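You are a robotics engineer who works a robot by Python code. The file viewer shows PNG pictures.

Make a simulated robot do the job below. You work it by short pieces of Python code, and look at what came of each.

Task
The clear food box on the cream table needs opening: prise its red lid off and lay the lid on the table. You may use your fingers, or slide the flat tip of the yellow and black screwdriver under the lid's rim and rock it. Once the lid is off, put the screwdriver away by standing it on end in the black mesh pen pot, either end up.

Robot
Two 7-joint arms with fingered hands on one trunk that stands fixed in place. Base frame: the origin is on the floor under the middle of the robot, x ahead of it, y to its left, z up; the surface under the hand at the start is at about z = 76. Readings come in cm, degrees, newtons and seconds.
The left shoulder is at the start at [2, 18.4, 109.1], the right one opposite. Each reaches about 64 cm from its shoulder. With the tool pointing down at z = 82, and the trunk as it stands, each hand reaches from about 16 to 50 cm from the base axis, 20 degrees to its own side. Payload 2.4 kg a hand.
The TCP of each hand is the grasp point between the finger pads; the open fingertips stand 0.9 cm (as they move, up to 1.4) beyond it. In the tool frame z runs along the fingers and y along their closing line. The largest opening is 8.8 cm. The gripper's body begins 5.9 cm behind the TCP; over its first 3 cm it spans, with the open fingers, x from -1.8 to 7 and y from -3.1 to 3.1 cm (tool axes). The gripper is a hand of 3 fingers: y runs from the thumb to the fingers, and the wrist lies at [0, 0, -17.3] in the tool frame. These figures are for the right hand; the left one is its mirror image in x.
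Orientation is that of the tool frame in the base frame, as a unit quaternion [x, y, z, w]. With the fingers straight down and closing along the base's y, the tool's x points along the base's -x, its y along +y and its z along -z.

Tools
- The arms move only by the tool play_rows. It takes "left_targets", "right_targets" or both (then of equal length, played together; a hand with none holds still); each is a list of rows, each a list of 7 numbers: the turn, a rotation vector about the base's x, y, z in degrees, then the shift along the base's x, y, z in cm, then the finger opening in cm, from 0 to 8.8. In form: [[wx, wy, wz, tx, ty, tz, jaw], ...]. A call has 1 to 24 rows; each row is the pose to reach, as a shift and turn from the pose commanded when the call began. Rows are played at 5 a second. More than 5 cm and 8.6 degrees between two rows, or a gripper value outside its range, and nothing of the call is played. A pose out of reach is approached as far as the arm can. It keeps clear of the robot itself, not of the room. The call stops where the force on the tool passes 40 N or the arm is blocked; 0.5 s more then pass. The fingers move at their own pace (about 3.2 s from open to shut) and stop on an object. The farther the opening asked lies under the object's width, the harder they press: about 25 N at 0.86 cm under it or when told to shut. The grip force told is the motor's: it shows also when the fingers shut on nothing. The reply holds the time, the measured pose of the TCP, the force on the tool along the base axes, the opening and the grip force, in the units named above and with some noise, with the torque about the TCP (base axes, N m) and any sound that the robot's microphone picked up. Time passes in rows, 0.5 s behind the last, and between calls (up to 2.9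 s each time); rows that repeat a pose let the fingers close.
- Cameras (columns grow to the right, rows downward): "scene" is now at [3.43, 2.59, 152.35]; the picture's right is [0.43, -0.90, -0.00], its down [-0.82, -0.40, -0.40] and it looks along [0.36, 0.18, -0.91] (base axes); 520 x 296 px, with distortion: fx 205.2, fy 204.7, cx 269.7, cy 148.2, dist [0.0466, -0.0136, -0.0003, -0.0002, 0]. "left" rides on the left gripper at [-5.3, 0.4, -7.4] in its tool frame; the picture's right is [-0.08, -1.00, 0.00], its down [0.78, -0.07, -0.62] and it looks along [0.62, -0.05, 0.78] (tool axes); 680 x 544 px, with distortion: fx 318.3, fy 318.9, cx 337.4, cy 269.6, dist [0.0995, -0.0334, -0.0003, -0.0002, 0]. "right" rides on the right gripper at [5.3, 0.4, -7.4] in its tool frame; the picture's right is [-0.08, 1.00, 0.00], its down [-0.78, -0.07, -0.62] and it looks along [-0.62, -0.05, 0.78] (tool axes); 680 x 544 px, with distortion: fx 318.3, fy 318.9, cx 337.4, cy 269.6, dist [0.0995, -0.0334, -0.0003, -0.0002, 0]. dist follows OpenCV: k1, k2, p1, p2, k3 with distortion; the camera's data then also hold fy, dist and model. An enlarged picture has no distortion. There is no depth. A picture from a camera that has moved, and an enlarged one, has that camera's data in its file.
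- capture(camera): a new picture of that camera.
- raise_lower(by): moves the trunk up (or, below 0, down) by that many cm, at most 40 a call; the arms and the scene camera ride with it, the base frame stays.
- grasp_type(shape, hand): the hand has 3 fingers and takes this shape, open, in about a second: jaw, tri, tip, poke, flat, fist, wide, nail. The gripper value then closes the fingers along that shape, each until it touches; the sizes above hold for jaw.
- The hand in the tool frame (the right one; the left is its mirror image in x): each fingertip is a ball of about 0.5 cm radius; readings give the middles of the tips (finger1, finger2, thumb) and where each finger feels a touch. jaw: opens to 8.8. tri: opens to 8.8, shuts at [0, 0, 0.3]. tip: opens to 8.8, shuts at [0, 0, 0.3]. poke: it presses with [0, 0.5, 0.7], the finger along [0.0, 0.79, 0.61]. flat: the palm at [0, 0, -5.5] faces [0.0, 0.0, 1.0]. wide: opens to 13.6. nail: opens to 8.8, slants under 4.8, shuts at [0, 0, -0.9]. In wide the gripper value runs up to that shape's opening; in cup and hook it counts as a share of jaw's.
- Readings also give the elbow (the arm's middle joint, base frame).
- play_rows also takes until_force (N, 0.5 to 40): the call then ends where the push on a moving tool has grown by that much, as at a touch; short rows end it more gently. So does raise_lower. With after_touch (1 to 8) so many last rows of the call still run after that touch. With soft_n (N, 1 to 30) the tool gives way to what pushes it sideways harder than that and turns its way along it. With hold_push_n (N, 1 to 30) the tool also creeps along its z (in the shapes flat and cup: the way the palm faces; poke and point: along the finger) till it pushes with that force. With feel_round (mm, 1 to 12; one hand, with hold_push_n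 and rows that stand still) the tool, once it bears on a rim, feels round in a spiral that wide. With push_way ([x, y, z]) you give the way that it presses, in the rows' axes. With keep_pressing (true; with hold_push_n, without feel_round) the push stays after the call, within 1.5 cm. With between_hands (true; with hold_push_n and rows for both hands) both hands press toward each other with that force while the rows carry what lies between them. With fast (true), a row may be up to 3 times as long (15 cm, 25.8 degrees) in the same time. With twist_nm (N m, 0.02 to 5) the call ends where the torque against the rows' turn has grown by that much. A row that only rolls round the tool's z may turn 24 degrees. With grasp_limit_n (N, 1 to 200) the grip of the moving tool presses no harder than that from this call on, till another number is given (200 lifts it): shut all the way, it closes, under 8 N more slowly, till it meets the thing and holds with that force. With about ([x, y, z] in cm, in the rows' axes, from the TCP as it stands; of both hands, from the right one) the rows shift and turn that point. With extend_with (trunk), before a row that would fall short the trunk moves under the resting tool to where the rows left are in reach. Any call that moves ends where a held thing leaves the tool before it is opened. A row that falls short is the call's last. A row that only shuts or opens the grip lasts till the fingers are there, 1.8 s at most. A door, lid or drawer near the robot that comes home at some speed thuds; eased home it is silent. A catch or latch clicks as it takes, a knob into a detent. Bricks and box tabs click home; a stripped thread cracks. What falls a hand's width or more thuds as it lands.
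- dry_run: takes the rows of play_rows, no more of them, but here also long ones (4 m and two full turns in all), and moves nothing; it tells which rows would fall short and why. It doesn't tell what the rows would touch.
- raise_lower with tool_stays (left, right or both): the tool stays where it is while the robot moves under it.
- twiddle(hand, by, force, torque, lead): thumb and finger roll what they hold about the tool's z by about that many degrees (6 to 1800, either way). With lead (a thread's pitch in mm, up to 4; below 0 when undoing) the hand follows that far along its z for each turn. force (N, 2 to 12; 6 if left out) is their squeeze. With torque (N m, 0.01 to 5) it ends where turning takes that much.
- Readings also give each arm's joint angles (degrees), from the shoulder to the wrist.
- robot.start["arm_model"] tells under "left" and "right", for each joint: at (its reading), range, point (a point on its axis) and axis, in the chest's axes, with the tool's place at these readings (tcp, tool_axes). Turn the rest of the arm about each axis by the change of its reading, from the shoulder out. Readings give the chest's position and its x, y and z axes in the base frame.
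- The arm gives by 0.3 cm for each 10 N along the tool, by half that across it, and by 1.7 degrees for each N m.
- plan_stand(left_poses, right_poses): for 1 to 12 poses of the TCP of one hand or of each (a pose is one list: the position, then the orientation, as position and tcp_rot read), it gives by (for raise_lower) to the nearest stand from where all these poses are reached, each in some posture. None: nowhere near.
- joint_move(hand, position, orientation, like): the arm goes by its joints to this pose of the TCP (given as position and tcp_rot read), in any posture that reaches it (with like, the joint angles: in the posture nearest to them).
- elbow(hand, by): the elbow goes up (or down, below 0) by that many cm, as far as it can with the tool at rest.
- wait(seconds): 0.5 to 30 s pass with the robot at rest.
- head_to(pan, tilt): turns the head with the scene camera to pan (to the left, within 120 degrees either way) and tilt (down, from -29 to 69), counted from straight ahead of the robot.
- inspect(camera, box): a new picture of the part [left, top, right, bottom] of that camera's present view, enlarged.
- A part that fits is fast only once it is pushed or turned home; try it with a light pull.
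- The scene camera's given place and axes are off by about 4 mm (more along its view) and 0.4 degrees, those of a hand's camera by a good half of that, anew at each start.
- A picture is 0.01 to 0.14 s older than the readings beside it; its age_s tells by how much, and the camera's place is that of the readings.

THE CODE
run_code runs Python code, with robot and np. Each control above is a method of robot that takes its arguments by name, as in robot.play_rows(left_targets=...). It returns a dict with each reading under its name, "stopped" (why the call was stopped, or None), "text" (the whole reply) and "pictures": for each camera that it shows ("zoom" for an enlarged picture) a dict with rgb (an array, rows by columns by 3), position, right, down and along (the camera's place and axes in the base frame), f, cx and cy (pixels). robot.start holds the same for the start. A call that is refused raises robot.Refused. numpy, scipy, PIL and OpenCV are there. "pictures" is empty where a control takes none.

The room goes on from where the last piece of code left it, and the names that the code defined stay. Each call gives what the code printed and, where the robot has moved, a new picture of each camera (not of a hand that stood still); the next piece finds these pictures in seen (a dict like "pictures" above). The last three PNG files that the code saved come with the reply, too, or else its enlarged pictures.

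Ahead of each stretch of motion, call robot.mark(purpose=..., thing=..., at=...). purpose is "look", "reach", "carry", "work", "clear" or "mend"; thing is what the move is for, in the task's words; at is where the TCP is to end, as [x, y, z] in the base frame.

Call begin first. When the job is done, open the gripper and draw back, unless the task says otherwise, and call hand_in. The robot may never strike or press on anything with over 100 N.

Request:
begin()

```text
The code runs in /workdir/runs/start0.
time_s: 0.0
left_position: [35.01, 11.81, 116.11]
left_tcp_rot: [0.0, 1.0, 0.0, 0.0]
left_wrist_force: [-0.2, 0.5, 0.6]
left_moment: [0.02, 0.0, -0.01]
left_gripper_width: 8.79
left_finger_force: 0.1
left_shape: jaw
left_fingertips: [[-0.83, 4.82, 0.25], [0.78, 4.93, 0.29], [-0.02, -5.01, 0.3]]
left_joint angles: [158.4, -10.9, -0.2, 65.7, 10.2, -92.4, 94.3]
left_elbow: [13.25, 13.7, 130.21]
right_position: [36.87, -17.62, 106.55]
right_tcp_rot: [0.0, 1.0, 0.001, 0.0]
right_wrist_force: [-0.3, 0.1, 0.0]
right_moment: [-0.01, -0.02, 0.01]
right_gripper_width: 8.8
right_finger_force: 0.1
right_shape: jaw
right_fingertips: [[0.8, 4.85, 0.39], [-0.71, 4.91, 0.41], [0.08, -5.02, 0.25]]
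right_joint angles: [151.9, 8.3, 12.1, 83.8, -13.7, -70.3, -78.3]
right_elbow: [15.45, -21.54, 128.84]
trunk travel left (down, up): [-30.4, 52.6]
chest position: [-0.04, 0.1, 109.02]
chest axes: [[1.0, 0.0, -0.0002], [0.0, 1.0, 0.0], [0.0002, 0.0, 1.0]]
head pan, tilt: [25.6, 66.1]
at 0 s; pictures: scene, right, left
```

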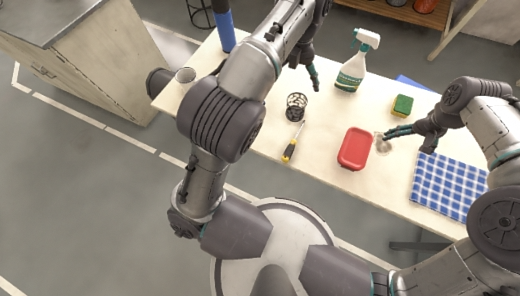

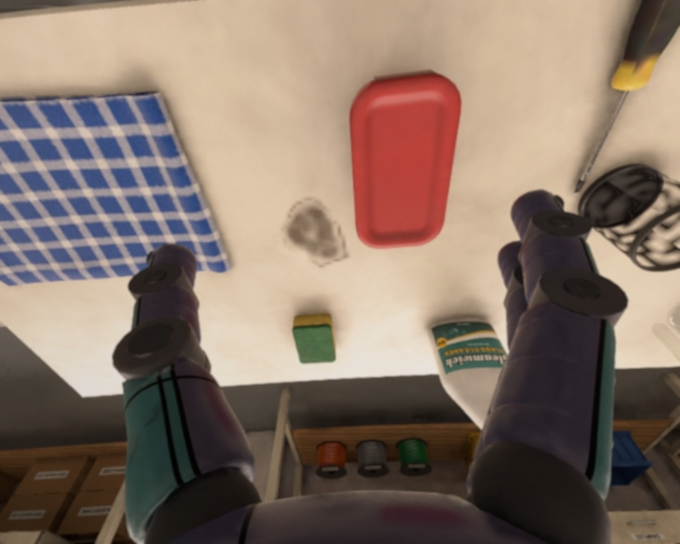

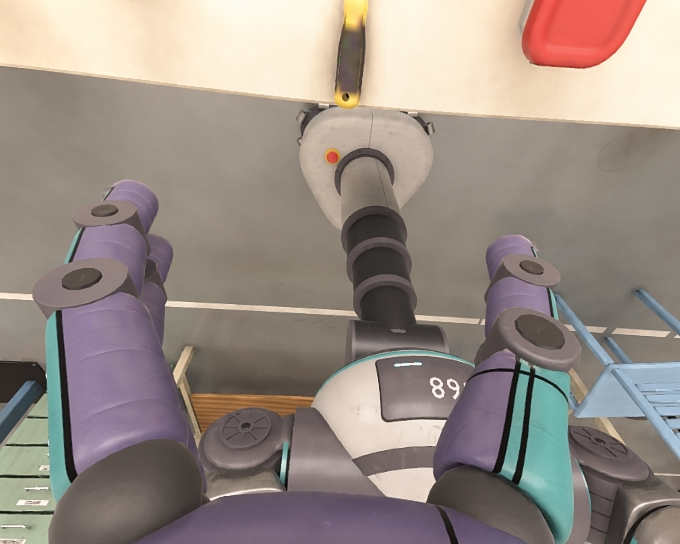

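```python
from PIL import Image
import cv2, json
print(robot.start.keys())
for k,v in robot.start['pictures'].items():
    print(k,{a:(b if a!='rgb' else b.shape) for a,b in v.items()})
print(robot.start['arm_model'])
z1=robot.inspect(camera='scene',box=[320,110,400,180])
z2=robot.inspect(camera='scene',box=[260,80,340,170])
z3=robot.inspect(camera='right',box=[320,50,500,260])
print(z1['text'])
print({a:(b if a!='rgb' else b.shape) for a,b in z1['pictures']['zoom'].items()})
```

```text
dict_keys(['stopped', 'text', 'time_s', 'left_position', 'left_tcp_rot', 'left_wrist_force', 'left_moment', 'left_gripper_width', 'left_finger_force', 'left_shape', 'left_fingertips', 'left_joint angles', 'left_elbow', 'right_position', 'right_tcp_rot', 'right_wrist_force', 'right_moment', 'right_gripper_width', 'right_finger_force', 'right_shape', 'right_fingertips', 'right_joint angles', 'right_elbow', 'trunk travel left (down, up)', 'chest position', 'chest axes', 'head pan, tilt', 'pictures', 'arm_model'])
scene {'position': array([  3.43,   2.59, 152.35]), 'right': array([ 4.327e-01, -9.016e-01, -1.000e-04]), 'down': array([-0.8244, -0.3956, -0.4049]), 'along': array([ 0.3649,  0.1753, -0.9144]), 'f': 205.2, 'cx': 269.7, 'cy': 148.2, 'fy': 204.7, 'dist': array([ 0.0466, -0.0136, -0.0003, -0.0002,  0.    ]), 'model': 'radial', 'age_s': 0.044, 'rgb': (296, 520, 3)}
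right {'position': array([ 31.46, -17.  , 113.81]), 'right': array([8.470e-02, 9.964e-01, 7.000e-04]), 'down': array([ 0.7804, -0.0668,  0.6218]), 'along': array([ 0.6196, -0.0521, -0.7832]), 'f': 318.3, 'cx': 337.4, 'cy': 269.6, 'fy': 318.9, 'dist': array([ 0.0995, -0.0334, -0.0003, -0.0002,  0.    ]), 'model': 'radial', 'age_s': 0.016, 'rgb': (544, 680, 3)}
left {'position': array([ 40.14,  12.29, 123.55]), 'right': array([ 0.0854, -0.9963, -0.001 ]), 'down': array([-0.7823, -0.0677,  0.6193]), 'along': array([-0.6171, -0.0522, -0.7852]), 'f': 318.3, 'cx': 337.4, 'cy': 269.6, 'fy': 318.9, 'dist': array([ 0.0995, -0.0334, -0.0003, -0.0002,  0.    ]), 'model': 'radial', 'age_s': 0.043, 'rgb': (544, 680, 3)}
{'left': {'at': [158.43, -10.86, -0.18, 65.67, 10.18, -92.38, 94.3], 'range': [[-66.0, 170.0], [-23.0, 147.0], [-147.0, 147.0], [2.0, 144.0], [-164.0, 164.0], [-115.0, 115.0], [-172.0, 172.0]], 'point': [[1.97, 12.32, 0.02], [1.97, 18.44, 0.02], [4.56, 17.08, 6.58], [13.04, 13.94, 20.91], [19.94, 12.96, 23.78], [34.9, 11.83, 24.42], [34.9, 11.83, 18.92]], 'axis': [[0.0, -1.0, 0.0], [-0.9301, 0.0, 0.3674], [-0.3608, 0.1884, -0.9134], [0.0662, 0.9821, 0.1764], [-0.9963, 0.0748, -0.042], [-0.0748, -0.9972, 0.0001], [-0.0005, 0.0002, 1.0]], 'slides': [False, False, False, False, False, False, False], 'tcp': [34.91, 11.83, 7.11], 'tool_axes': [[-1.0, -0.0001, -0.0005], [-0.0001, 1.0, -0.0002], [0.0005, -0.0002, -1.0]]}, 'right': {'at': [151.93, 8.29, 12.09, 83.8, -13.7, -70.33, -78.34], 'range': [[-66.0, 170.0], [-23.0, 147.0], [-147.0, 147.0], [2.0, 144.0], [-164.0, 164.0], [-115.0, 115.0], [-172.0, 172.0]], 'point': [[1.97, -12.31, 0.02], [1.97, -18.43, 0.02], [5.31, -19.46, 6.29], [15.4, -21.34, 19.78], [22.89, -20.42, 19.8], [36.73, -17.56, 14.75], [36.73, -17.56, 9.25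]], 'axis': [[0.0, -1.0, 0.0], [0.8825, 0.0, -0.4704], [0.4654, -0.1442, 0.8732], [-0.1185, 0.9676, 0.223], [0.9223, 0.1904, -0.3364], [0.2022, -0.9793, 0.0001], [0.0002, 0.0, -1.0]], 'slides': [False, False, False, False, False, False, False], 'tcp': [36.74, -17.56, -2.56], 'tool_axes': [[-1.0, -0.0001, -0.0002], [-0.0001, 1.0, 0.0], [0.0002, 0.0, -1.0]]}}
4.23 times; it has an f, cx and cy of its own
{'position': array([  3.43,   2.59, 152.35]), 'right': array([ 4.327e-01, -9.016e-01, -1.000e-04]), 'down': array([-0.8244, -0.3956, -0.4049]), 'along': array([ 0.3649,  0.1753, -0.9144]), 'f': 867.5, 'cx': -117.1, 'cy': 161.0, 'age_s': 0.044, 'rgb': (295, 520, 3)}
at 0 s; pictures: 002_zoom.png, 003_zoom.png, 004_zoom.png
```

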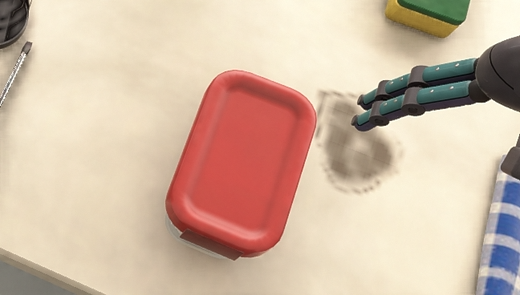

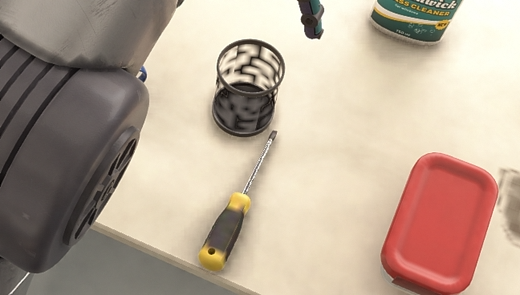

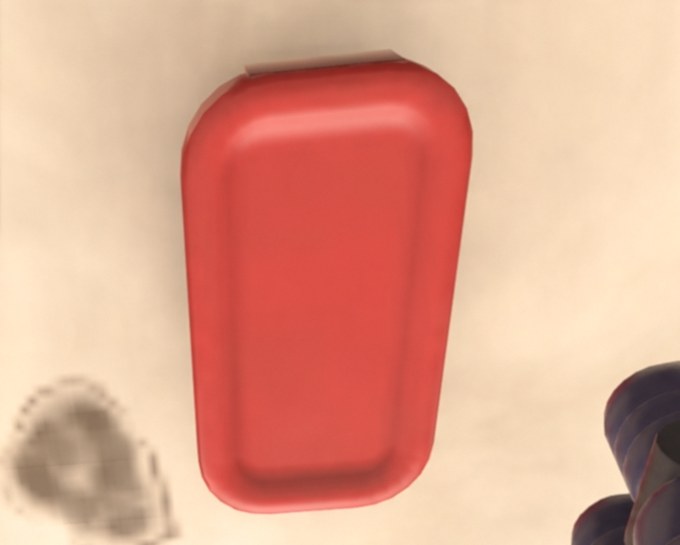

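```python
z4=robot.inspect(camera='scene',box=[325,145,375,178])
z5=robot.inspect(camera='left',box=[510,0,660,100])
z6=robot.inspect(camera='right',box=[345,55,465,130])
for z in (z4,z5,z6): print(z['text'])
```

```text
8.96 times; it has an f, cx and cy of its own
4.89 times; it has an f, cx and cy of its own
5.83 times; it has an f, cx and cy of its own
at 0 s; pictures: 005_zoom.png, 006_zoom.png, 007_zoom.png
```

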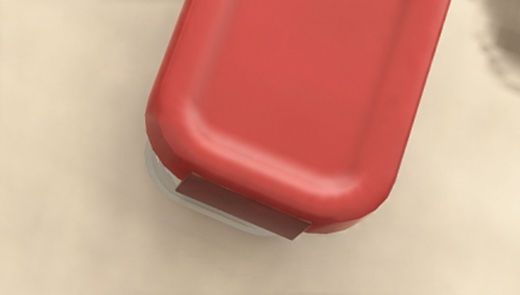

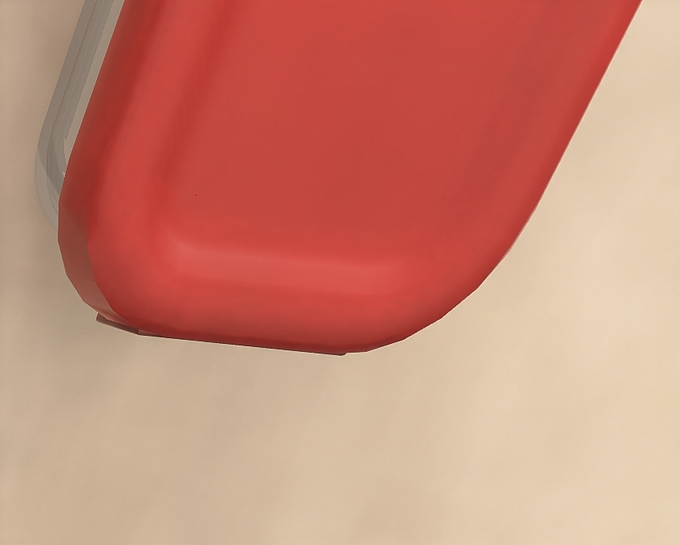

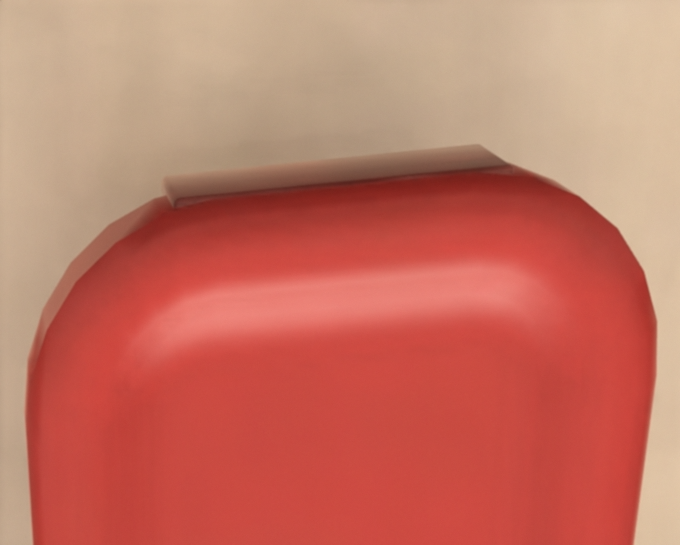

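```python
from scipy.spatial.transform import Rotation as Rot
def ray(p,u,v):
    f=p['f']; fy=p.get('fy',f)
    if 'dist' in p:
        K=np.array([[f,0,p['cx']],[0,fy,p['cy']],[0,0,1]])
        x,y=cv2.undistortPoints(np.array([[[u,v]]],float),K,np.array(p['dist'],float))[0,0]
    else:
        x=(u-p['cx'])/f; y=(v-p['cy'])/fy
    d=np.array(p['along'])+x*np.array(p['right'])+y*np.array(p['down'])
    return np.array(p['position'],float), d/np.linalg.norm(d)
def onz(p,u,v,z):
    o,d=ray(p,u,v); return o+d*(z-o[2])/d[2]
def tri(*obs):
    A=np.zeros((3,3));b=np.zeros(3);rs=[]
    for p,u,v in obs:
        o,d=ray(p,u,v);M=np.eye(3)-np.outer(d,d);A+=M;b+=M@o;rs.append((o,M))
    X=np.linalg.solve(A,b)
    return X.round(2),[round(float(np.linalg.norm(M@(X-o))),2) for o,M in rs]
def proj(p,X):
    X=np.atleast_2d(np.array(X,float))-np.array(p['position'])
    x=X@np.array(p['right']);y=X@np.array(p['down']);z=X@np.array(p['along'])
    x=x/z;y=y/z
    if 'dist' in p:
        k1,k2,p1,p2,k3=p['dist'];r2=x*x+y*y;s=1+k1*r2+k2*r2*r2
        x,y=x*s+2*p1*x*y+p2*(r2+2*x*x),y*s+p1*(r2+2*y*y)+2*p2*x*y
    return np.c_[p['cx']+p['f']*x,p['cy']+p.get('fy',p['f'])*y]
Z=lambda z:z['pictures']['zoom']
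S0=robot.start['pictures']
# ledge outer corners
print('ledge left outer',tri((Z(z4),175,191),(Z(z6),480,144),(Z(z5),96,320)))
print('ledge right outer',tri((Z(z4),294,240),(Z(z6),164,178),(Z(z5),345,355)))
print('ledge inner right',tri((Z(z4),312,222),(Z(z6),175,207)))
print('ledge inner left',tri((Z(z4),193,173),(Z(z6),508,164)))
z7=robot.inspect(camera='scene',box=[265,118,325,168])
z8=robot.inspect(camera='right',box=[540,0,680,200])
z9=robot.inspect(camera='left',box=[290,0,420,115])
```

```text
ledge left outer (array([36.67, -9.54, 80.34]), [0.58, 0.43, 0.39])
ledge right outer (array([ 36.45, -14.58,  81.61]), [0.31, 0.4, 0.4])
ledge inner right (array([ 36.05, -14.45,  84.49]), [0.15, 0.15])
ledge inner left (array([36.01, -9.79, 84.32]), [0.06, 0.06])
at 0 s; pictures: 008_zoom.png, 009_zoom.png, 010_zoom.png
```

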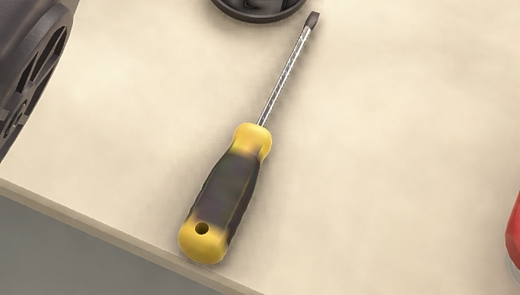

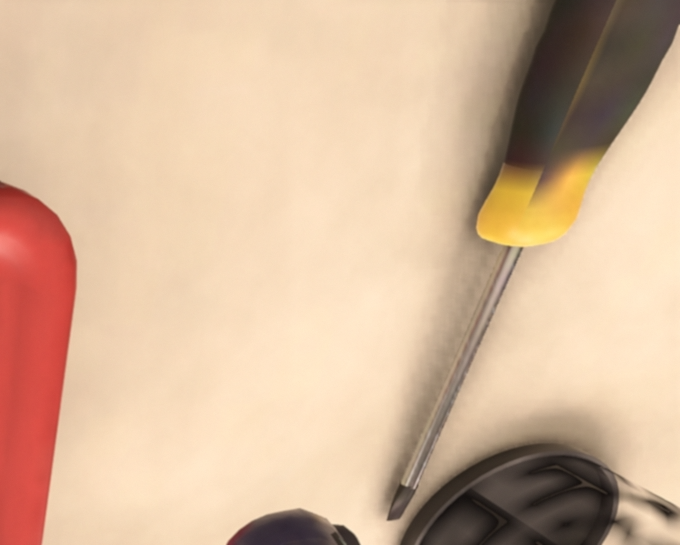

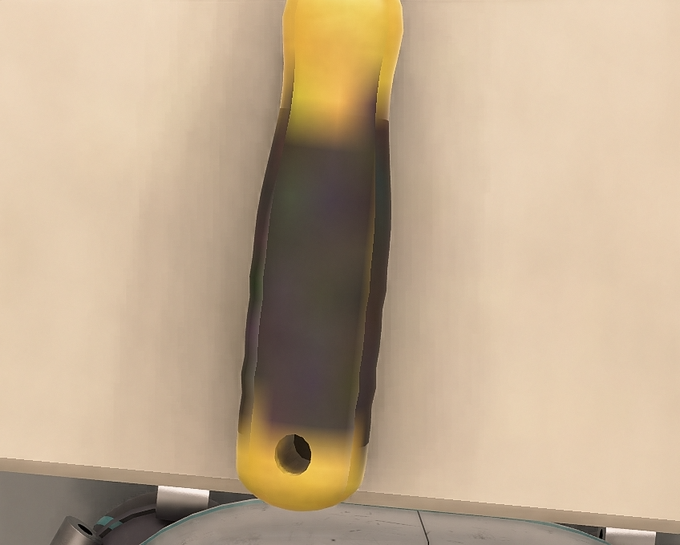

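```python
print('sd hole',tri((Z(z7),202,228),(Z(z9),293,454)))
print('sd junction',tri((Z(z7),260,125),(Z(z8),514,246)))
print('sd tip',tri((Z(z7),316,12),(Z(z8),393,519)))
print('sd blade base',tri((Z(z7),308,28),(Z(z8),409,487)))
for n,(u,v) in dict(tip=(316,12),junc=(260,125),end=(196,263)).items(): print(n,onz(Z(z7),u,v,77.3).round(2))
print('R tip',onz(Z(z8),393,519,77.3).round(2),onz(Z(z8),514,246,77.3).round(2))
print('L end',onz(Z(z9),298,510,77.3).round(2),onz(Z(z9),343,20,77.3).round(2))
print('table edge',onz(Z(z7),0,178,76).round(2),onz(Z(z7),262,295,76).round(2),onz(Z(z9),0,458,76).round(2),onz(Z(z9),680,520,76).round(2))
za=robot.inspect(camera='scene',box=[270,85,325,130])
zb=robot.inspect(camera='right',box=[560,150,680,280])
zc=robot.inspect(camera='scene',box=[310,120,400,172])
```

```text
sd hole (array([32.09, 10.21, 78.69]), [0.42, 0.42])
sd junction (array([40.45,  9.21, 78.88]), [0.19, 0.19])
sd tip (array([50.84,  9.2 , 78.18]), [0.18, 0.18])
sd blade base (array([49.32,  9.21, 78.33]), [0.14, 0.14])
tip [51.61  9.31 77.3 ]
junc [41.46  9.42 77.3 ]
end [30.29  9.29 77.3 ]
R tip [51.11  9.74 77.3 ] [40.67 10.26 77.3 ]
L end [30.46 10.3  77.3 ] [40.41 10.33 77.3 ]
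table edge [30.59 24.14 76.  ] [30.59  4.56 76.  ] [30.76 18.12 76.  ] [30.81  0.09 76.  ]
at 0 s; pictures: 011_zoom.png, 012_zoom.png, 013_zoom.png
```

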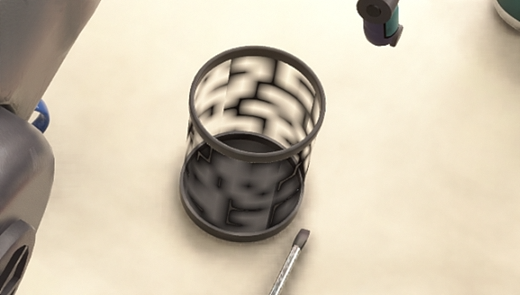

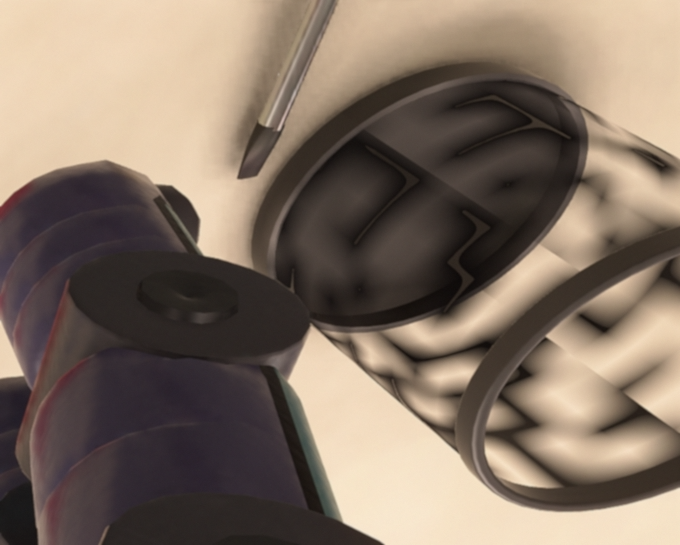

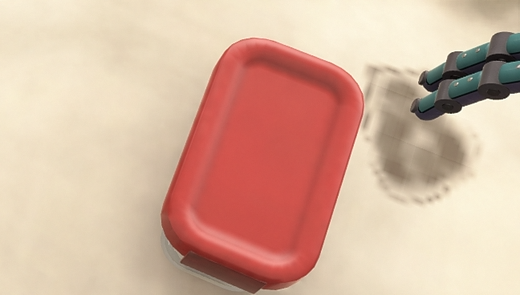

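```python
from scipy.optimize import least_squares
def redmask(p):
    im=p['rgb'].astype(float)
    m=((im[...,0]>1.7*im[...,1])&(im[...,0]>90)).astype(np.uint8)
    m=cv2.morphologyEx(m,cv2.MORPH_CLOSE,np.ones((5,5)))
    cs,_=cv2.findContours(m,cv2.RETR_EXTERNAL,cv2.CHAIN_APPROX_NONE)
    return max(cs,key=cv2.contourArea)[:,0]
for z in (80,81,82,83,84):
    for n,p in (('scene',Z(z1)),('right',Z(z3)),('left',Z(z5))):
        c=redmask(p)
        P=np.array([onz(p,u,v,z) for u,v in c[::3]])
        r=cv2.minAreaRect(P[:,:2].astype(np.float32))
        print(z,n,np.round(r[0],2),np.round(r[1],2),round(r[2],1),P.min(0).round(2),P.max(0).round(2))
def topdown(p,z,x0=25,x1=65,y0=-35,y1=25,s=14):
    xs=np.arange(x1,x0,-1/s);ys=np.arange(y1,y0,-1/s)
    X,Y=np.meshgrid(xs,ys,indexing='ij')
    uv=proj(p,np.c_[X.ravel(),Y.ravel(),np.full(X.size,z)]).astype(np.float32)
    im=cv2.remap(p['rgb'],uv[:,0].reshape(X.shape),uv[:,1].reshape(X.shape),cv2.INTER_CUBIC)
    for x in range(int(np.ceil(x0/5)*5),int(x1),5):
        r=int((x1-x)*s);cv2.line(im,(0,r),(im.shape[1],r),(0,160,0),1);cv2.putText(im,str(x),(0,r-2),0,0.4,(0,0,255))
    for y in range(int(np.ceil(y0/5)*5),int(y1),5):
        c=int((y1-y)*s);cv2.line(im,(c,0),(c,im.shape[0]),(0,160,0),1);cv2.putText(im,str(y),(c+2,12),0,0.4,(0,0,255))
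    return im
zd=robot.inspect(camera='scene',box=[230,40,490,200])
Image.fromarray(topdown(Z(zd),76,25,80,-50,30,11)).save('a.png')
Image.fromarray(topdown(S0['right'],76,25,80,-50,30,11)).save('b.png')
```

```text
80 scene [ 46.45 -13.05] [18.38 10.31] 0.0 [ 37.26 -18.2   80.  ] [55.65 -7.9  80.  ]
80 right [ 45.95 -11.22] [18.47 10.58] 0.1 [ 36.71 -16.52  80.  ] [55.18 -5.92 80.  ]
80 left [ 39.85 -13.1 ] [ 6.64 11.39] 4.9 [ 36.7  -18.51  80.  ] [43.64 -7.38 80.  ]
81 scene [ 45.86 -12.83] [18.13 10.16] 0.0 [ 36.79 -17.92  81.  ] [54.92 -7.75 81.  ]
81 right [ 45.52 -11.39] [17.93 10.26] 0.1 [ 36.56 -16.53  81.  ] [54.48 -6.25 81.  ]
81 left [ 39.85 -12.52] [ 6.49 11.12] 4.9 [ 36.78 -17.8   81.  ] [43.56 -6.93 81.  ]
82 scene [ 45.26 -12.62] [17.88 10.02] 0.0 [ 36.33 -17.63  82.  ] [54.2  -7.61 82.  ]
82 right [ 45.09 -11.56] [17.38  9.95] 0.1 [ 36.4  -16.55  82.  ] [53.78 -6.58 82.  ]
82 left [ 39.86 -11.94] [ 6.33 10.86] 4.9 [ 36.86 -17.09  82.  ] [43.48 -6.48 82.  ]
83 scene [ 44.67 -12.4 ] [17.62  9.88] 0.0 [ 35.86 -17.34  83.  ] [53.48 -7.46 83.  ]
83 right [ 44.66 -11.73] [16.83  9.64] 0.1 [ 36.24 -16.56  83.  ] [53.07 -6.91 83.  ]
83 left [ 39.87 -11.35] [ 6.18 10.6 ] 4.9 [ 36.94 -16.39  83.  ] [43.4  -6.03 83.  ]
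84 scene [ 44.08 -12.19] [17.37  9.74] 0.0 [ 35.39 -17.05  84.  ] [52.76 -7.32 84.  ]
84 right [ 44.23 -11.9 ] [16.29  9.32] 0.1 [ 36.09 -16.57  84.  ] [52.37 -7.23 84.  ]
84 left [ 39.87 -10.77] [ 6.03 10.34] 4.9 [ 37.02 -15.68  84.  ] [43.32 -5.57 84.  ]
at 0 s; pictures: a.png, b.png
```

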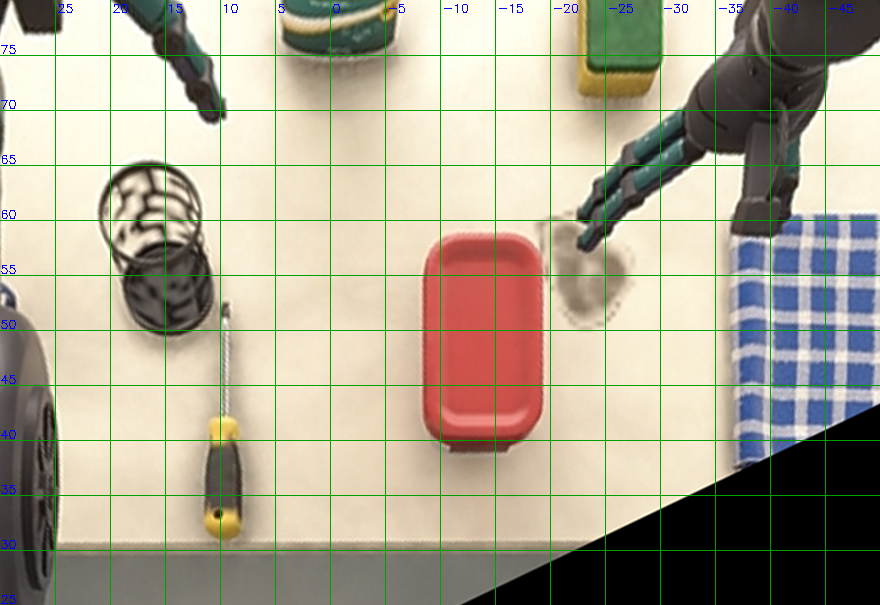

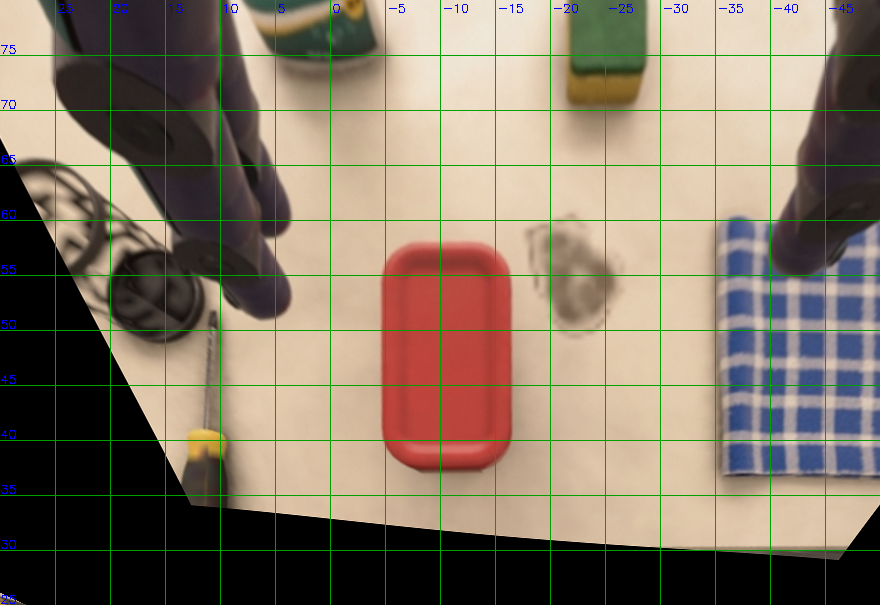

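```python
from scipy.spatial.transform import Slerp
def RX(a): return Rot.from_euler('x',a,degrees=True)
def RY(a): return Rot.from_euler('y',a,degrees=True)
def RZ(a): return Rot.from_euler('z',a,degrees=True)
R0=Rot.from_quat([0,1,0,0])
cmd={h:[np.array(robot.start[h+'_position'],float),R0,8.8] for h in ('left','right')}
def row(h,p,R,j):
    return list(np.degrees((R*cmd[h][1].inv()).as_rotvec()))+list(np.array(p,float)-cmd[h][0])+[float(j)]
al=15
RLg=RY(-al)*RZ(180)*R0
print(RLg.as_matrix().round(2))
pose=lambda p,R:list(map(float,p))+list(map(float,R.as_quat()))
Rpot=RZ(-30)*RY(-(90-al))*R0
print(Rpot.as_matrix().round(2))
print(robot.plan_stand(left_poses=[pose([35.3,10.3,77.3],RLg),pose([19,-11.5,81],RLg),pose([21.5,-11.5,81],RLg),pose([22.5,-11.5,76],RY(-18)*RLg),pose([53,16,103],Rpot),pose([53,16,92],Rpot)],
   right_poses=[pose([47,-11.5,81.5],R0),pose([47,-11.5,88],R0),pose([40,-26,77],R0)])['text'])
rows=[row('left',[35,11,102],RZ(-90)*R0,7),row('left',[35.3,10.3,86],RLg,6),row('left',[35.3,10.3,77.3],RLg,6),row('left',[30,8,84],RLg,6),row('left',[18,-11.5,82],RLg,6),row('left',[21.5,-11.5,81],RLg,6),row('left',[22.5,-11.5,76],RY(-18)*RLg,6),row('left',[22.5,-11.5,86],RY(18)*RLg,6)]
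print(robot.dry_run(left_targets=rows)['text'])
```

```text
[[ 0.97 -0.    0.26]
 [-0.   -1.    0.  ]
 [ 0.26 -0.   -0.97]]
[[-0.22  0.5   0.84]
 [ 0.13  0.87 -0.48]
 [-0.97  0.   -0.26]]
by: None
left hand would fall short: row 2, 4, 5, 6, 7, 8 (row 2: joint 2, 7 at its end (1 is at the shoulder); short by 2.5 cm and 43.0 degrees; another posture of the arm reaches the last pose; with extend_with the robot looks for a place from which the rows are in reach)
left fingertips at the last pose, as now bent (base frame): [[21.6, -16.4, 85.8], [23.2, -16.4, 85.7], [22.4, -6.5, 85.7]]
at 0 s; pictures: scene
```

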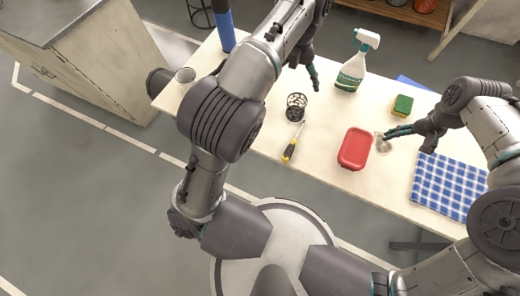

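```python
AM=robot.start['arm_model']
def fk(h,q,chest=np.array([-0.04,0.1,109.02])):
    m=AM[h];R=np.eye(3);t=np.zeros(3);pts=[]
    for i in range(7):
        p=np.array(m['point'][i]);a=np.array(m['axis'][i]);a=a/np.linalg.norm(a)
        pts.append(R@p+t+chest)
        Ri=Rot.from_rotvec(a*np.radians(q[i]-m['at'][i])).as_matrix()
        t=t+R@(p-Ri@p);R=R@Ri
    return R@np.array(m['tcp'])+t+chest,Rot.from_matrix(R@np.array(m['tool_axes']).T),np.array(pts)
def iks(h,p,R,dz=0,n=25,seed=0):
    rg=np.array(AM[h]['range']);rs=np.random.RandomState(seed);out=[]
    ch=np.array([-0.04,0.1,109.02+dz])
    for k in range(n):
        q0=rg[:,0]+(rg[:,1]-rg[:,0])*(0.1+0.8*rs.rand(7))
        def f(q):
            P,Q,_=fk(h,q,ch);return np.r_[P-p,20*(Q*R.inv()).as_rotvec()]
        s=least_squares(f,q0,bounds=(rg[:,0],rg[:,1]),max_nfev=60)
        if s.cost<1e-3: out.append((s.x.round(0),fk(h,s.x,ch)[2][3].round(0)))
    return out
def unwrap(rows):
    prev=np.zeros(3);out=[]
    for r in rows:
        w=np.array(r[:3]);a=np.linalg.norm(w)
        if a>1e-6:
            w2=w*(a-360)/a
            if np.linalg.norm(w2-prev)<np.linalg.norm(w-prev): w=w2
        prev=w;out.append([float(x) for x in list(w)+list(r[3:])])
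    return out
print(robot.dry_run(left_targets=unwrap(rows))['text'])
for n,P in dict(grasp=pose([35.3,10.3,77.3],RLg),pre=pose([19,-11.5,81],RLg),pry=pose([21.5,-11.5,81],RLg),down=pose([22.5,-11.5,76],RY(-18)*RLg),pot1=pose([53,16,103],Rpot),pot2=pose([53,16,92],Rpot)).items():
    print(n,robot.plan_stand(left_poses=[P])['text'])
for P in [pose([47,-11.5,81.5],R0),pose([47,-11.5,88],R0),pose([40,-26,77],R0)]:
    print(P[:3],robot.plan_stand(right_poses=[P])['text'])
```

```text
every row is in reach
left fingertips at the last pose, as now bent (base frame): [[21.6, -16.4, 85.8], [23.2, -16.4, 85.7], [22.4, -6.5, 85.7]]
grasp by: 0.0
pre by: 0.0
pry by: 0.0
down by: 0.0
pot1 by: 0.0
pot2 by: -10.0
[47.0, -11.5, 81.5] by: None
[47.0, -11.5, 88.0] by: None
[40.0, -26.0, 77.0] by: -10.0
at 0 s; pictures: scene
```

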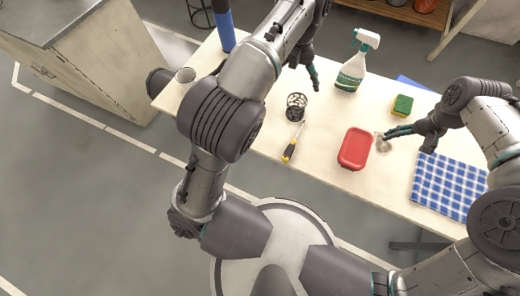

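```python
RRg=RY(-14)*R0
for yaw in (0,-30,-45,-60):
    Rp=RZ(yaw)*RY(-(90-al))*R0
    rows=[row('left',[35,11,102],RZ(-90)*R0,7),row('left',[35.3,10.3,80],RLg,6),row('left',[19,-11.5,81],RLg,6),row('left',[30,12,98],RZ(-90)*RY(al)*R0,6),row('left',[53,16,103],Rp,6),row('left',[53,16,91.5],Rp,6)]
    print(yaw,robot.dry_run(left_targets=unwrap(rows))['text'])
rows=[row('right',[46,-11.5,90],RRg,8),row('right',[46,-11.5,81.3],RRg,8),row('right',[46,-11.5,87],RRg,8),row('right',[43.5,1,85],RRg,8),row('right',[43.5,1,77],RRg,8)]
print(robot.dry_run(right_targets=rows)['text'])
```

```text
0 left hand would fall short: row 6 (row 6: joint 5, 7 at its end (1 is at the shoulder); short by 11.6 cm and 0.0 degrees; another posture of the arm reaches the last pose; with extend_with the robot looks for a place from which the rows are in reach)
left fingertips at the last pose, as now bent (base frame): [[53.4, 20.9, 92.2], [53.0, 20.9, 90.7], [53.2, 11.0, 91.5]]
-30 every row is in reach
left fingertips at the last pose, as now bent (base frame): [[55.8, 20.0, 92.2], [55.4, 20.2, 90.7], [50.7, 11.5, 91.5]]
-45 every row is in reach
left fingertips at the last pose, as now bent (base frame): [[56.7, 19.1, 92.2], [56.4, 19.4, 90.7], [49.6, 12.3, 91.5]]
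-60 every row is in reach
left fingertips at the last pose, as now bent (base frame): [[57.4, 18.0, 92.2], [57.2, 18.4, 90.7], [48.7, 13.3, 91.5]]
every row is in reach
right fingertips at the last pose, as now bent (base frame): [[42.7, 6.0, 76.4], [44.3, 6.0, 76.7], [43.5, -3.9, 76.6]]
at 0 s; pictures: scene
```

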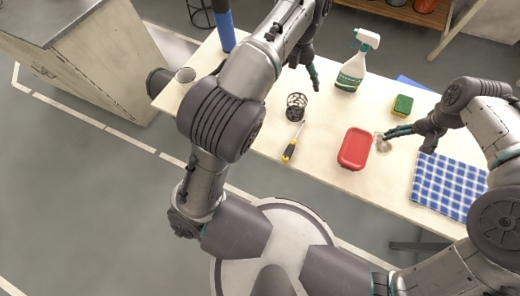

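```python
def seg(h,p,R,j,n,start=None,ease=0.0):
    p0,Ra,j0=start if start is not None else cmd[h]
    w=(R*Ra.inv()).as_rotvec();out=[]
    for k in range(1,n+1):
        t=k/n;t=(1-ease)*t+ease*(1-np.cos(np.pi*t))/2
        out.append([p0+(np.array(p,float)-p0)*t,Rot.from_rotvec(w*t)*Ra,j0+(j-j0)*t])
    return out
last=None
def play(left=None,right=None,dry=False,quiet=False,**kw):
    global last
    a={}
    for h,ps in (('left',left),('right',right)):
        if ps is not None: a[h+'_targets']=unwrap([row(h,*q) for q in ps])
    if dry:
        print(robot.dry_run(**a)['text']);return
    r=robot.play_rows(**a,**kw);last=r
    for h,ps in (('left',left),('right',right)):
        if ps is not None:
            if r['stopped'] or kw.get('soft_n') or kw.get('hold_push_n'):
                cmd[h]=[np.array(r[h+'_position'],float),Rot.from_quat(r[h+'_tcp_rot']),ps[-1][2]]
            else: cmd[h]=[np.array(ps[-1][0],float),ps[-1][1],ps[-1][2]]
    if not quiet: print('stopped:',r['stopped']);print(r['text'])
    return r
p0=cmd['left'][0];p1=np.array([33.5,10.3,85.0]);N=24;ps=[]
for k in range(1,N+1):
    t=k/N;s=0.85*t+0.15*(1-np.cos(np.pi*t))/2;e=(1-np.cos(np.pi*t))/2
    ps.append([p0+(p1-p0)*e,RY(-al*s)*RZ(-180*s)*R0,8.8+(5.5-8.8)*t])
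play(left=ps,dry=True)
robot.mark(purpose='reach',thing='screwdriver',at=[35.3,10.3,77.3])
r=play(left=ps)
```

```text
every row is in reach
left fingertips at the last pose, as now bent (base frame): [[32.7, 5.4, 84.5], [34.3, 5.4, 85.0], [33.5, 15.3, 84.8]]
stopped: None
time_s: 5.2
left_position: [33.37, 10.23, 84.84]
left_tcp_rot: [0.992, -0.001, 0.129, 0.0]
left_wrist_force: [-0.1, -0.1, -0.5]
left_moment: [0.01, -0.03, -0.01]
left_gripper_width: 5.52
left_finger_force: 0.1
left_shape: jaw
left_fingertips: [[-0.81, 3.29, 0.31], [0.79, 3.26, 0.36], [0.02, -3.42, 0.29]]
left_joint angles: [131.6, -15.7, 8.9, 115.1, -57.7, -1.2, -14.5]
left_elbow: [20.76, 11.42, 122.17]
right_position: [36.89, -17.64, 106.52]
right_tcp_rot: [0.0, 1.0, 0.001, 0.0]
right_wrist_force: [-0.2, 0.2, 0.0]
right_moment: [-0.04, -0.02, 0.02]
right_gripper_width: 8.8
right_finger_force: 0.0
right_shape: jaw
right_fingertips: [[0.8, 4.85, 0.39], [-0.71, 4.91, 0.41], [0.08, -5.02, 0.25]]
right_joint angles: [151.8, 8.3, 12.1, 83.7, -13.7, -70.3, -78.3]
right_elbow: [15.39, -21.07, 128.76]
left joints allow a turn about the tool's z of: [180.0, -360.0]
trunk travel left (down, up): [-30.4, 52.6]
chest position: [-0.05, 0.09, 109.02]
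chest axes: [[1.0, 0.0, -0.0002], [0.0, 1.0, 0.0001], [0.0002, -0.0001, 1.0]]
head pan, tilt: [25.6, 66.1]
at 5 s; pictures: scene, left
```

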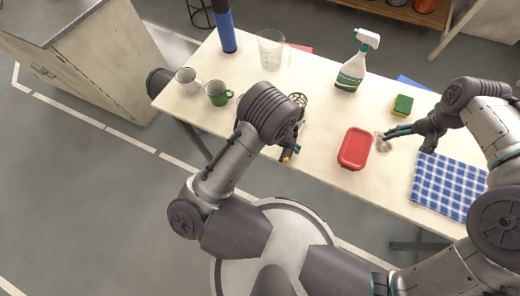

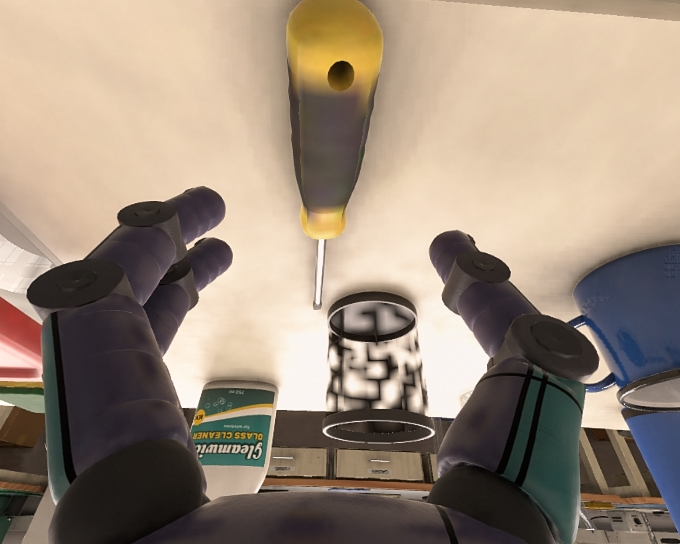

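```python
L1=seen['left'];S1=seen['scene']
t1=robot.inspect(camera='left',box=[270,220,383,320])
t2=robot.inspect(camera='left',box=[290,270,470,460])
t3=robot.inspect(camera='scene',box=[170,20,370,170])
print('hole',tri((L1,341,75),(Z(z9),293,454)))
print('junc',tri((L1,322,238),(Z(z8),514,246)))
print('tip',tri((L1,317,308),(Z(z8),393,519)))
for z in (77,77.3,77.6):
    print(z,'tip',onz(L1,317,308,z).round(2),'sides',onz(L1,287,50,z).round(2),onz(L1,383,50,z).round(2),onz(L1,292,125,z).round(2),onz(L1,371,125,z).round(2),onz(L1,301,220,z).round(2),onz(L1,346,220,z).round(2))
    print('   top view',[onz(Z(z9),u,v,z).round(2) for u,v in ((238,450),(369,450),(249,290),(387,290),(283,30),(403,30))])
```

```text
hole (array([31.84, 10.37, 77.74]), [0.21, 0.21])
junc (array([40.51,  9.78, 77.98]), [0.02, 0.02])
tip (array([51.2 ,  9.85, 76.83]), [0.22, 0.22])
77 tip [50.57  9.71 77.  ] sides [31.54  8.11 77.  ] [31.23 11.65 77.  ] [34.35  8.17 77.  ] [34.03 11.68 77.  ] [40.16  8.47 77.  ] [39.88 11.16 77.  ]
   top view [array([31.66, 11.96, 77.  ]), array([31.94,  8.63, 77.  ]), array([35.14, 11.97, 77.  ]), array([35.42,  8.65, 77.  ]), array([40.12, 11.63, 77.  ]), array([40.35,  8.97, 77.  ])]
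77.3 tip [50.05  9.72 77.3 ] sides [31.43  8.15 77.3 ] [31.13 11.61 77.3 ] [34.18  8.21 77.3 ] [33.86 11.64 77.3 ] [39.86  8.5  77.3 ] [39.59 11.13 77.3 ]
   top view [array([31.71, 11.96, 77.3 ]), array([32.  ,  8.66, 77.3 ]), array([35.17, 11.97, 77.3 ]), array([35.45,  8.67, 77.3 ]), array([40.12, 11.64, 77.3 ]), array([40.35,  8.99, 77.3 ])]
77.6 tip [49.52  9.72 77.6 ] sides [31.32  8.19 77.6 ] [31.02 11.57 77.6 ] [34.01  8.24 77.6 ] [33.7 11.6 77.6] [39.56  8.53 77.6 ] [39.3 11.1 77.6]
   top view [array([31.77, 11.96, 77.6 ]), array([32.05,  8.68, 77.6 ]), array([35.2 , 11.97, 77.6 ]), array([35.48,  8.7 , 77.6 ]), array([40.12, 11.64, 77.6 ]), array([40.35,  9.01, 77.6 ])]
at 5 s; pictures: 038_zoom.png, 039_zoom.png, 040_zoom.png
```

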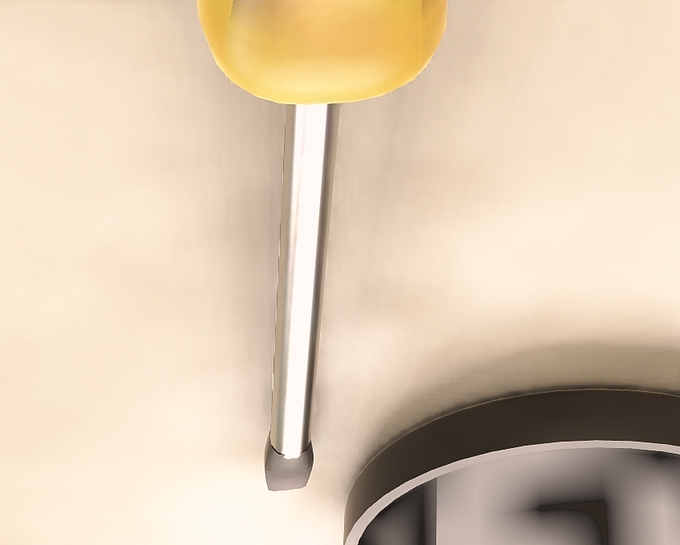

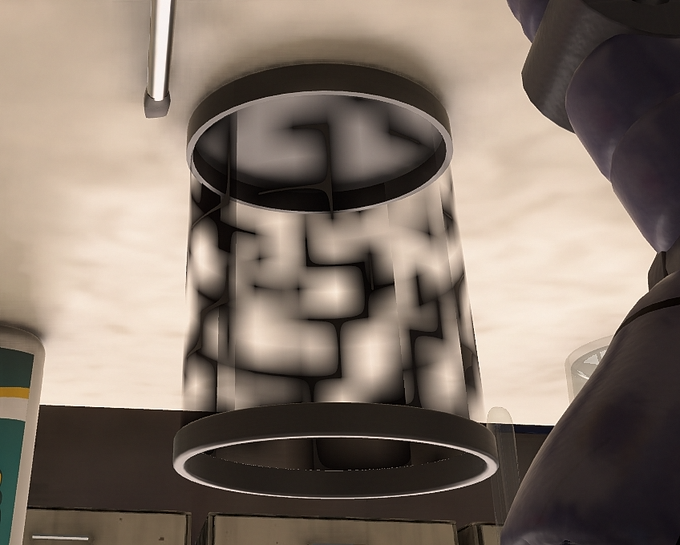

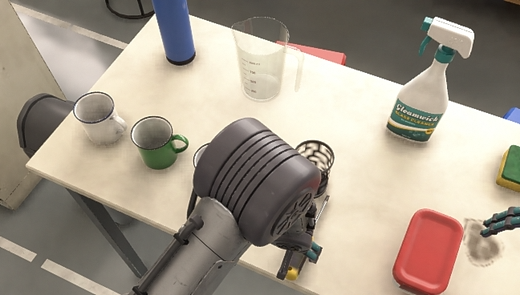

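```python
def adj(p,e):
    q=dict(p);M=np.c_[p['right'],p['down'],p['along']]
    q['position']=np.array(p['position'])+M@e[:3]
    M2=M@Rot.from_rotvec(np.radians(e[3:])).as_matrix()
    q['right'],q['down'],q['along']=M2.T;return q
e1=robot.inspect(camera='left',box=[400,0,680,60])
e2=robot.inspect(camera='right',box=[0,0,360,380])
e3=robot.inspect(camera='scene',box=[360,85,500,225])
```

```text
at 5 s; pictures: 041_zoom.png, 042_zoom.png, 043_zoom.png
```

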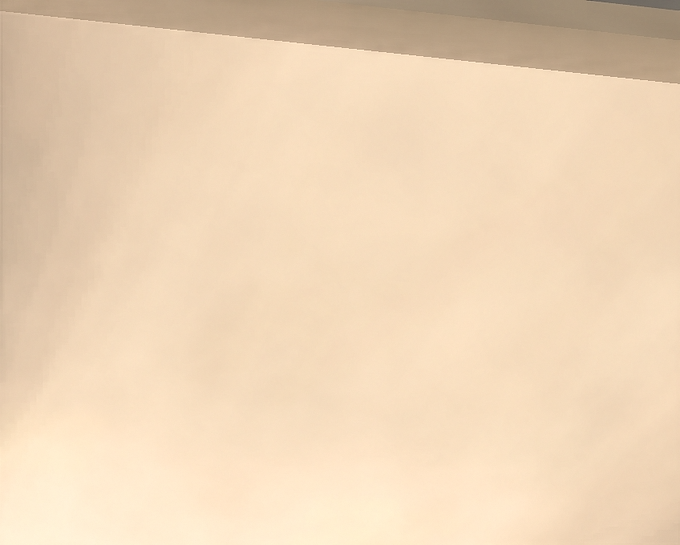

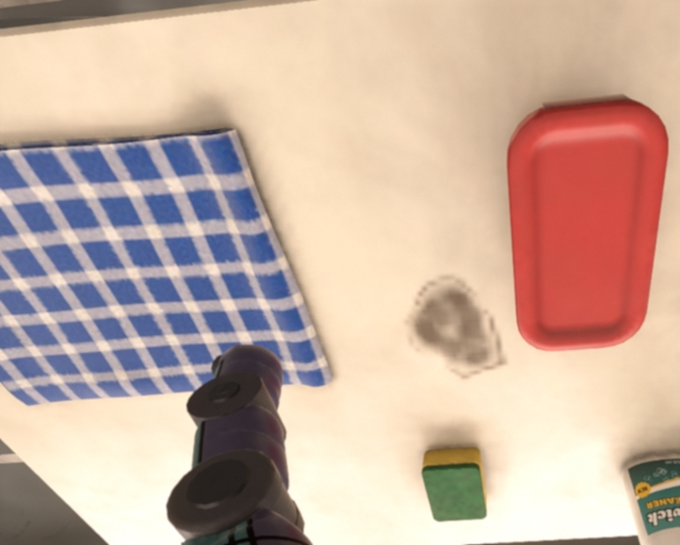

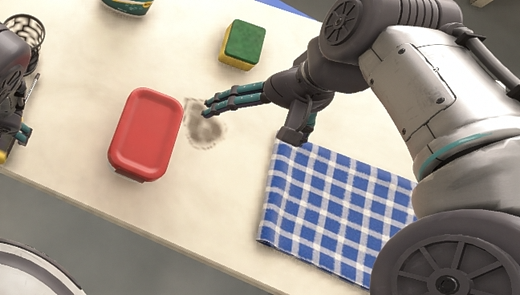

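```python
PT=dict(
 hole=[('s',Z(z7),202,228),('l',Z(z9),293,454),('l',L1,341,75)],
 tip=[('s',Z(za),305,230),('r',Z(zb),246,178),('l',Z(t1),288,489)],
 bb=[('s',Z(za),299,246),('r',Z(zb),267,127),('l',Z(t1),290,448)],
 ledL=[('s',Z(z4),175,191),('r',Z(z6),480,144),('l',Z(z5),96,320)],
 ledR=[('s',Z(z4),294,240),('r',Z(z6),164,178),('l',Z(z5),345,355)],
 stain=[('s',Z(z1),318,91),('r',Z(z3),178,537)],
 stain2=[('s',Z(z1),359,153),('r',Z(z3),78,478)],
 sp1=[('s',Z(e3),235,19),('r',Z(e2),486,518)],
 sp2=[('s',Z(e3),266,29),('r',Z(e2),434,521)],
)
EDGE=[('s',Z(z7),0,178),('s',Z(z7),262,295),('l',Z(z9),0,458),('l',Z(z9),680,520),('l',Z(e1),0,11),('l',Z(e1),680,84),('r',Z(e2),0,36),('r',Z(e2),320,0)]
RIM=[('s',Z(za),u,v) for u,v in ((258,46),(189,103),(326,104),(258,162),(208,63),(306,63))]+[('l',Z(t2),u,v) for u,v in ((173,464),(498,467),(335,498),(335,434),(250,492),(420,494))]+[('r',Z(zb),u,v) for u,v in ((470,430),(580,510))]
BASE=[('l',Z(t2),u,v) for u,v in ((320,63),(250,72),(390,72))]+[('s',Z(za),u,v) for u,v in ((241,242),(200,227))]+[('r',Z(zb),u,v) for u,v in ((470,62),(350,107),(270,185))]
names=list(PT)
def unpack(x):
    E=dict(s=x[0:6],l=x[6:12],r=x[12:18]);return E,x[18:21],x[21:25],x[25:].reshape(-1,3)
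def dist(p,u,v,X):
    o,d=ray(p,u,v);w=X-o;return w-d*(w@d)
def res(x):
    E,(zt,xe,ke),(px,py,pr,ph),P=unpack(x);r=[]
    r+=list(E['s']/[.4,.4,.6,.4,.4,.4])+list(E['l']/.23)+list(E['r']/.23)+[(zt-76)/0.4]
    for n,X in zip(names,P):
        for c,p,u,v in PT[n]: r+=list(dist(adj(p,E[c]),u,v,X)/(0.2 if n[0]=='s' else 0.1))
    for c,p,u,v in EDGE:
        X=onz(adj(p,E[c]),u,v,zt);r.append((X[0]-xe-ke*X[1])/0.1)
    th=np.linspace(0,2*np.pi,1500)
    for L,z in ((RIM,ph),(BASE,zt)):
        C=np.c_[px+pr*np.cos(th),py+pr*np.sin(th),np.full(th.size,z)]
        for c,p,u,v in L:
            q=adj(p,E[c]);uv=proj(q,C)
            r.append(cv2.pointPolygonTest(uv.astype(np.float32),(u,v),True)/q['f']*np.linalg.norm(C[0]-q['position'])/0.12)
    return np.array(r)
x0=np.r_[np.zeros(18),76,30.7,0,53.2,15.5,4.1,85.6,np.array([tri(*[o[1:] for o in PT[n]])[0] for n in names]).ravel()]
def jac(x):
    r0=res(x);return np.array([(res(x+1e-3*np.eye(len(x))[i])-r0)/1e-3 for i in range(len(x))]).T
s=least_squares(res,x0,jac=jac,max_nfev=15)
E,T,POT,P=unpack(s.x);sd=np.sqrt(np.diag(np.linalg.inv(s.jac.T@s.jac)))
print(s.cost,{k:v.round(2) for k,v in E.items()});print('table',T.round(2),sd[18:21].round(2),'pot',POT.round(2),sd[21:25].round(2))
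for n,X,d in zip(names,P,sd[25:].reshape(-1,3)):print(n,X.round(2),d.round(2))
print(s.fun.round(1))
```

```text
20.828077245253155 {'s': array([-0.17, -0.32, -0.13, -0.19, -0.3 , -0.27]), 'l': array([ 0.21,  0.17,  0.43, -0.16,  0.04, -0.04]), 'r': array([-0.15,  0.11,  0.02, -0.07, -0.12,  0.11])}
table [76.27 30.37 -0.  ] [0.22 0.08 0.  ] pot [53.01 15.1   4.1  85.9 ] [0.18 0.11 0.04 0.18]
hole [31.67 10.34 79.36] [0.1  0.08 0.32]
tip [51.75 10.03 76.69] [0.21 0.11 0.25]
bb [50.23  9.97 76.84] [0.2  0.1  0.25]
ledL [36.54 -9.44 80.49] [0.11 0.12 0.31]
ledR [ 36.31 -14.44  81.83] [0.12 0.14 0.33]
stain [ 59.66 -17.99  75.71] [0.92 0.28 1.24]
stain2 [ 53.85 -22.69  77.56] [1.08 0.46 1.67]
sp1 [ 80.43 -21.83  78.77] [1.26 0.34 1.03]
sp2 [ 81.49 -28.45  78.01] [1.53 0.52 1.25]
[-0.4 -0.8 -0.2 -0.5 -0.7 -0.7  0.9  0.7  1.9 -0.7  0.2 -0.2 -0.7  0.5
  0.1 -0.3 -0.5  0.5  0.7 -0.8  0.8 -0.2  0.2 -0.4 -0.   0.6 -0.3  0.2
  0.1 -0.4  0.  -0.   0.1  0.1 -0.1  0.3 -0.1 -0.9  0.2 -0.5  0.9  0.
  0.5  0.  -0.3  0.1 -1.   1.2 -0.7  0.3  0.1  0.1  0.7 -1.3  0.6  1.2
 -1.6  0.9 -0.2  0.1 -0.  -1.   1.5 -0.9 -0.2  0.  -0.2  0.2 -0.   0.2
  1.2  0.3  0.7 -1.2 -0.3 -0.7 -0.1  0.1 -0.1  0.1 -0.1  0.1 -0.   0.
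 -0.  -0.  -0.   0.  -0.9 -0.1  0.   0.3  0.2  0.4 -0.4  0.4 -0.3 -0.7
  0.4 -1.8  0.1 -0.6 -0.1  0.3 -0.3  0.5 -0.1 -0.4 -0.1  0.6 -0.3 -0.9
 -0.1  0.8  0.6  0.3  0.8  0.1]
at 5 s; pictures: none, as the robot has not moved
```

```python
aL=lambda p:adj(p,E['l']);aR=lambda p:adj(p,E['r']);aS=lambda p:adj(p,E['s'])
for z in (77.3,77.6,77.9):
    print(z,[onz(aL(L1),u,v,z).round(2)[:2] for u,v in ((287,50),(383,50),(292,125),(371,125),(301,220),(346,220))])
    print('   top view',[onz(aL(Z(z9)),u,v,z).round(2)[:2] for u,v in ((238,450),(369,450),(249,290),(387,290),(283,30),(403,30))])
    print('   right',[onz(aR(Z(z8)),u,v,z).round(2)[:2] for u,v in ((514,246),(555,160),(620,0))])
    print('   scene',[onz(aS(Z(z7)),u,v,z).round(2)[:2] for u,v in ((260,125),(223,200),(203,243))])
print(tri((aL(Z(t1)),313,103),(aR(Z(z8)),514,246)))
t4=robot.inspect(camera='left',box=[200,0,480,240])
```

```text
77.3 [array([31.85,  8.41]), array([31.55, 11.85]), array([34.58,  8.47]), array([34.27, 11.88]), array([40.24,  8.77]), array([39.97, 11.38])]
   top view [array([31.24, 11.69]), array([31.53,  8.41]), array([34.69, 11.71]), array([34.97,  8.43]), array([39.61, 11.38]), array([39.84,  8.75])]
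   right [array([40.89, 10.09]), array([38.28, 10.32]), array([34.03, 10.35])]
   scene [array([41.28, 10.01]), array([35.01, 10.04]), array([31.6 ,  9.98])]
77.6 [array([31.74,  8.45]), array([31.45, 11.81]), array([34.41,  8.51]), array([34.1 , 11.84]), array([39.94,  8.8 ]), array([39.67, 11.35])]
   top view [array([31.3 , 11.69]), array([31.58,  8.43]), array([34.72, 11.71]), array([35.  ,  8.45]), array([39.61, 11.38]), array([39.84,  8.77])]
   right [array([40.81,  9.87]), array([38.22, 10.1 ]), array([34.01, 10.12])]
   scene [array([41.13,  9.98]), array([34.89, 10.01]), array([31.49,  9.95])]
77.9 [array([31.63,  8.49]), array([31.34, 11.77]), array([34.24,  8.55]), array([33.93, 11.8 ]), array([39.64,  8.83]), array([39.38, 11.32])]
   top view [array([31.35, 11.7 ]), array([31.63,  8.46]), array([34.75, 11.71]), array([35.03,  8.48]), array([39.61, 11.39]), array([39.84,  8.79])]
   right [array([40.73,  9.64]), array([38.17,  9.87]), array([33.99,  9.9 ])]
   scene [array([40.98,  9.95]), array([34.76,  9.98]), array([31.38,  9.92])]
(array([40.89,  9.91, 77.84]), [0.21, 0.21])
at 5 s; pictures: 044_zoom.png
```

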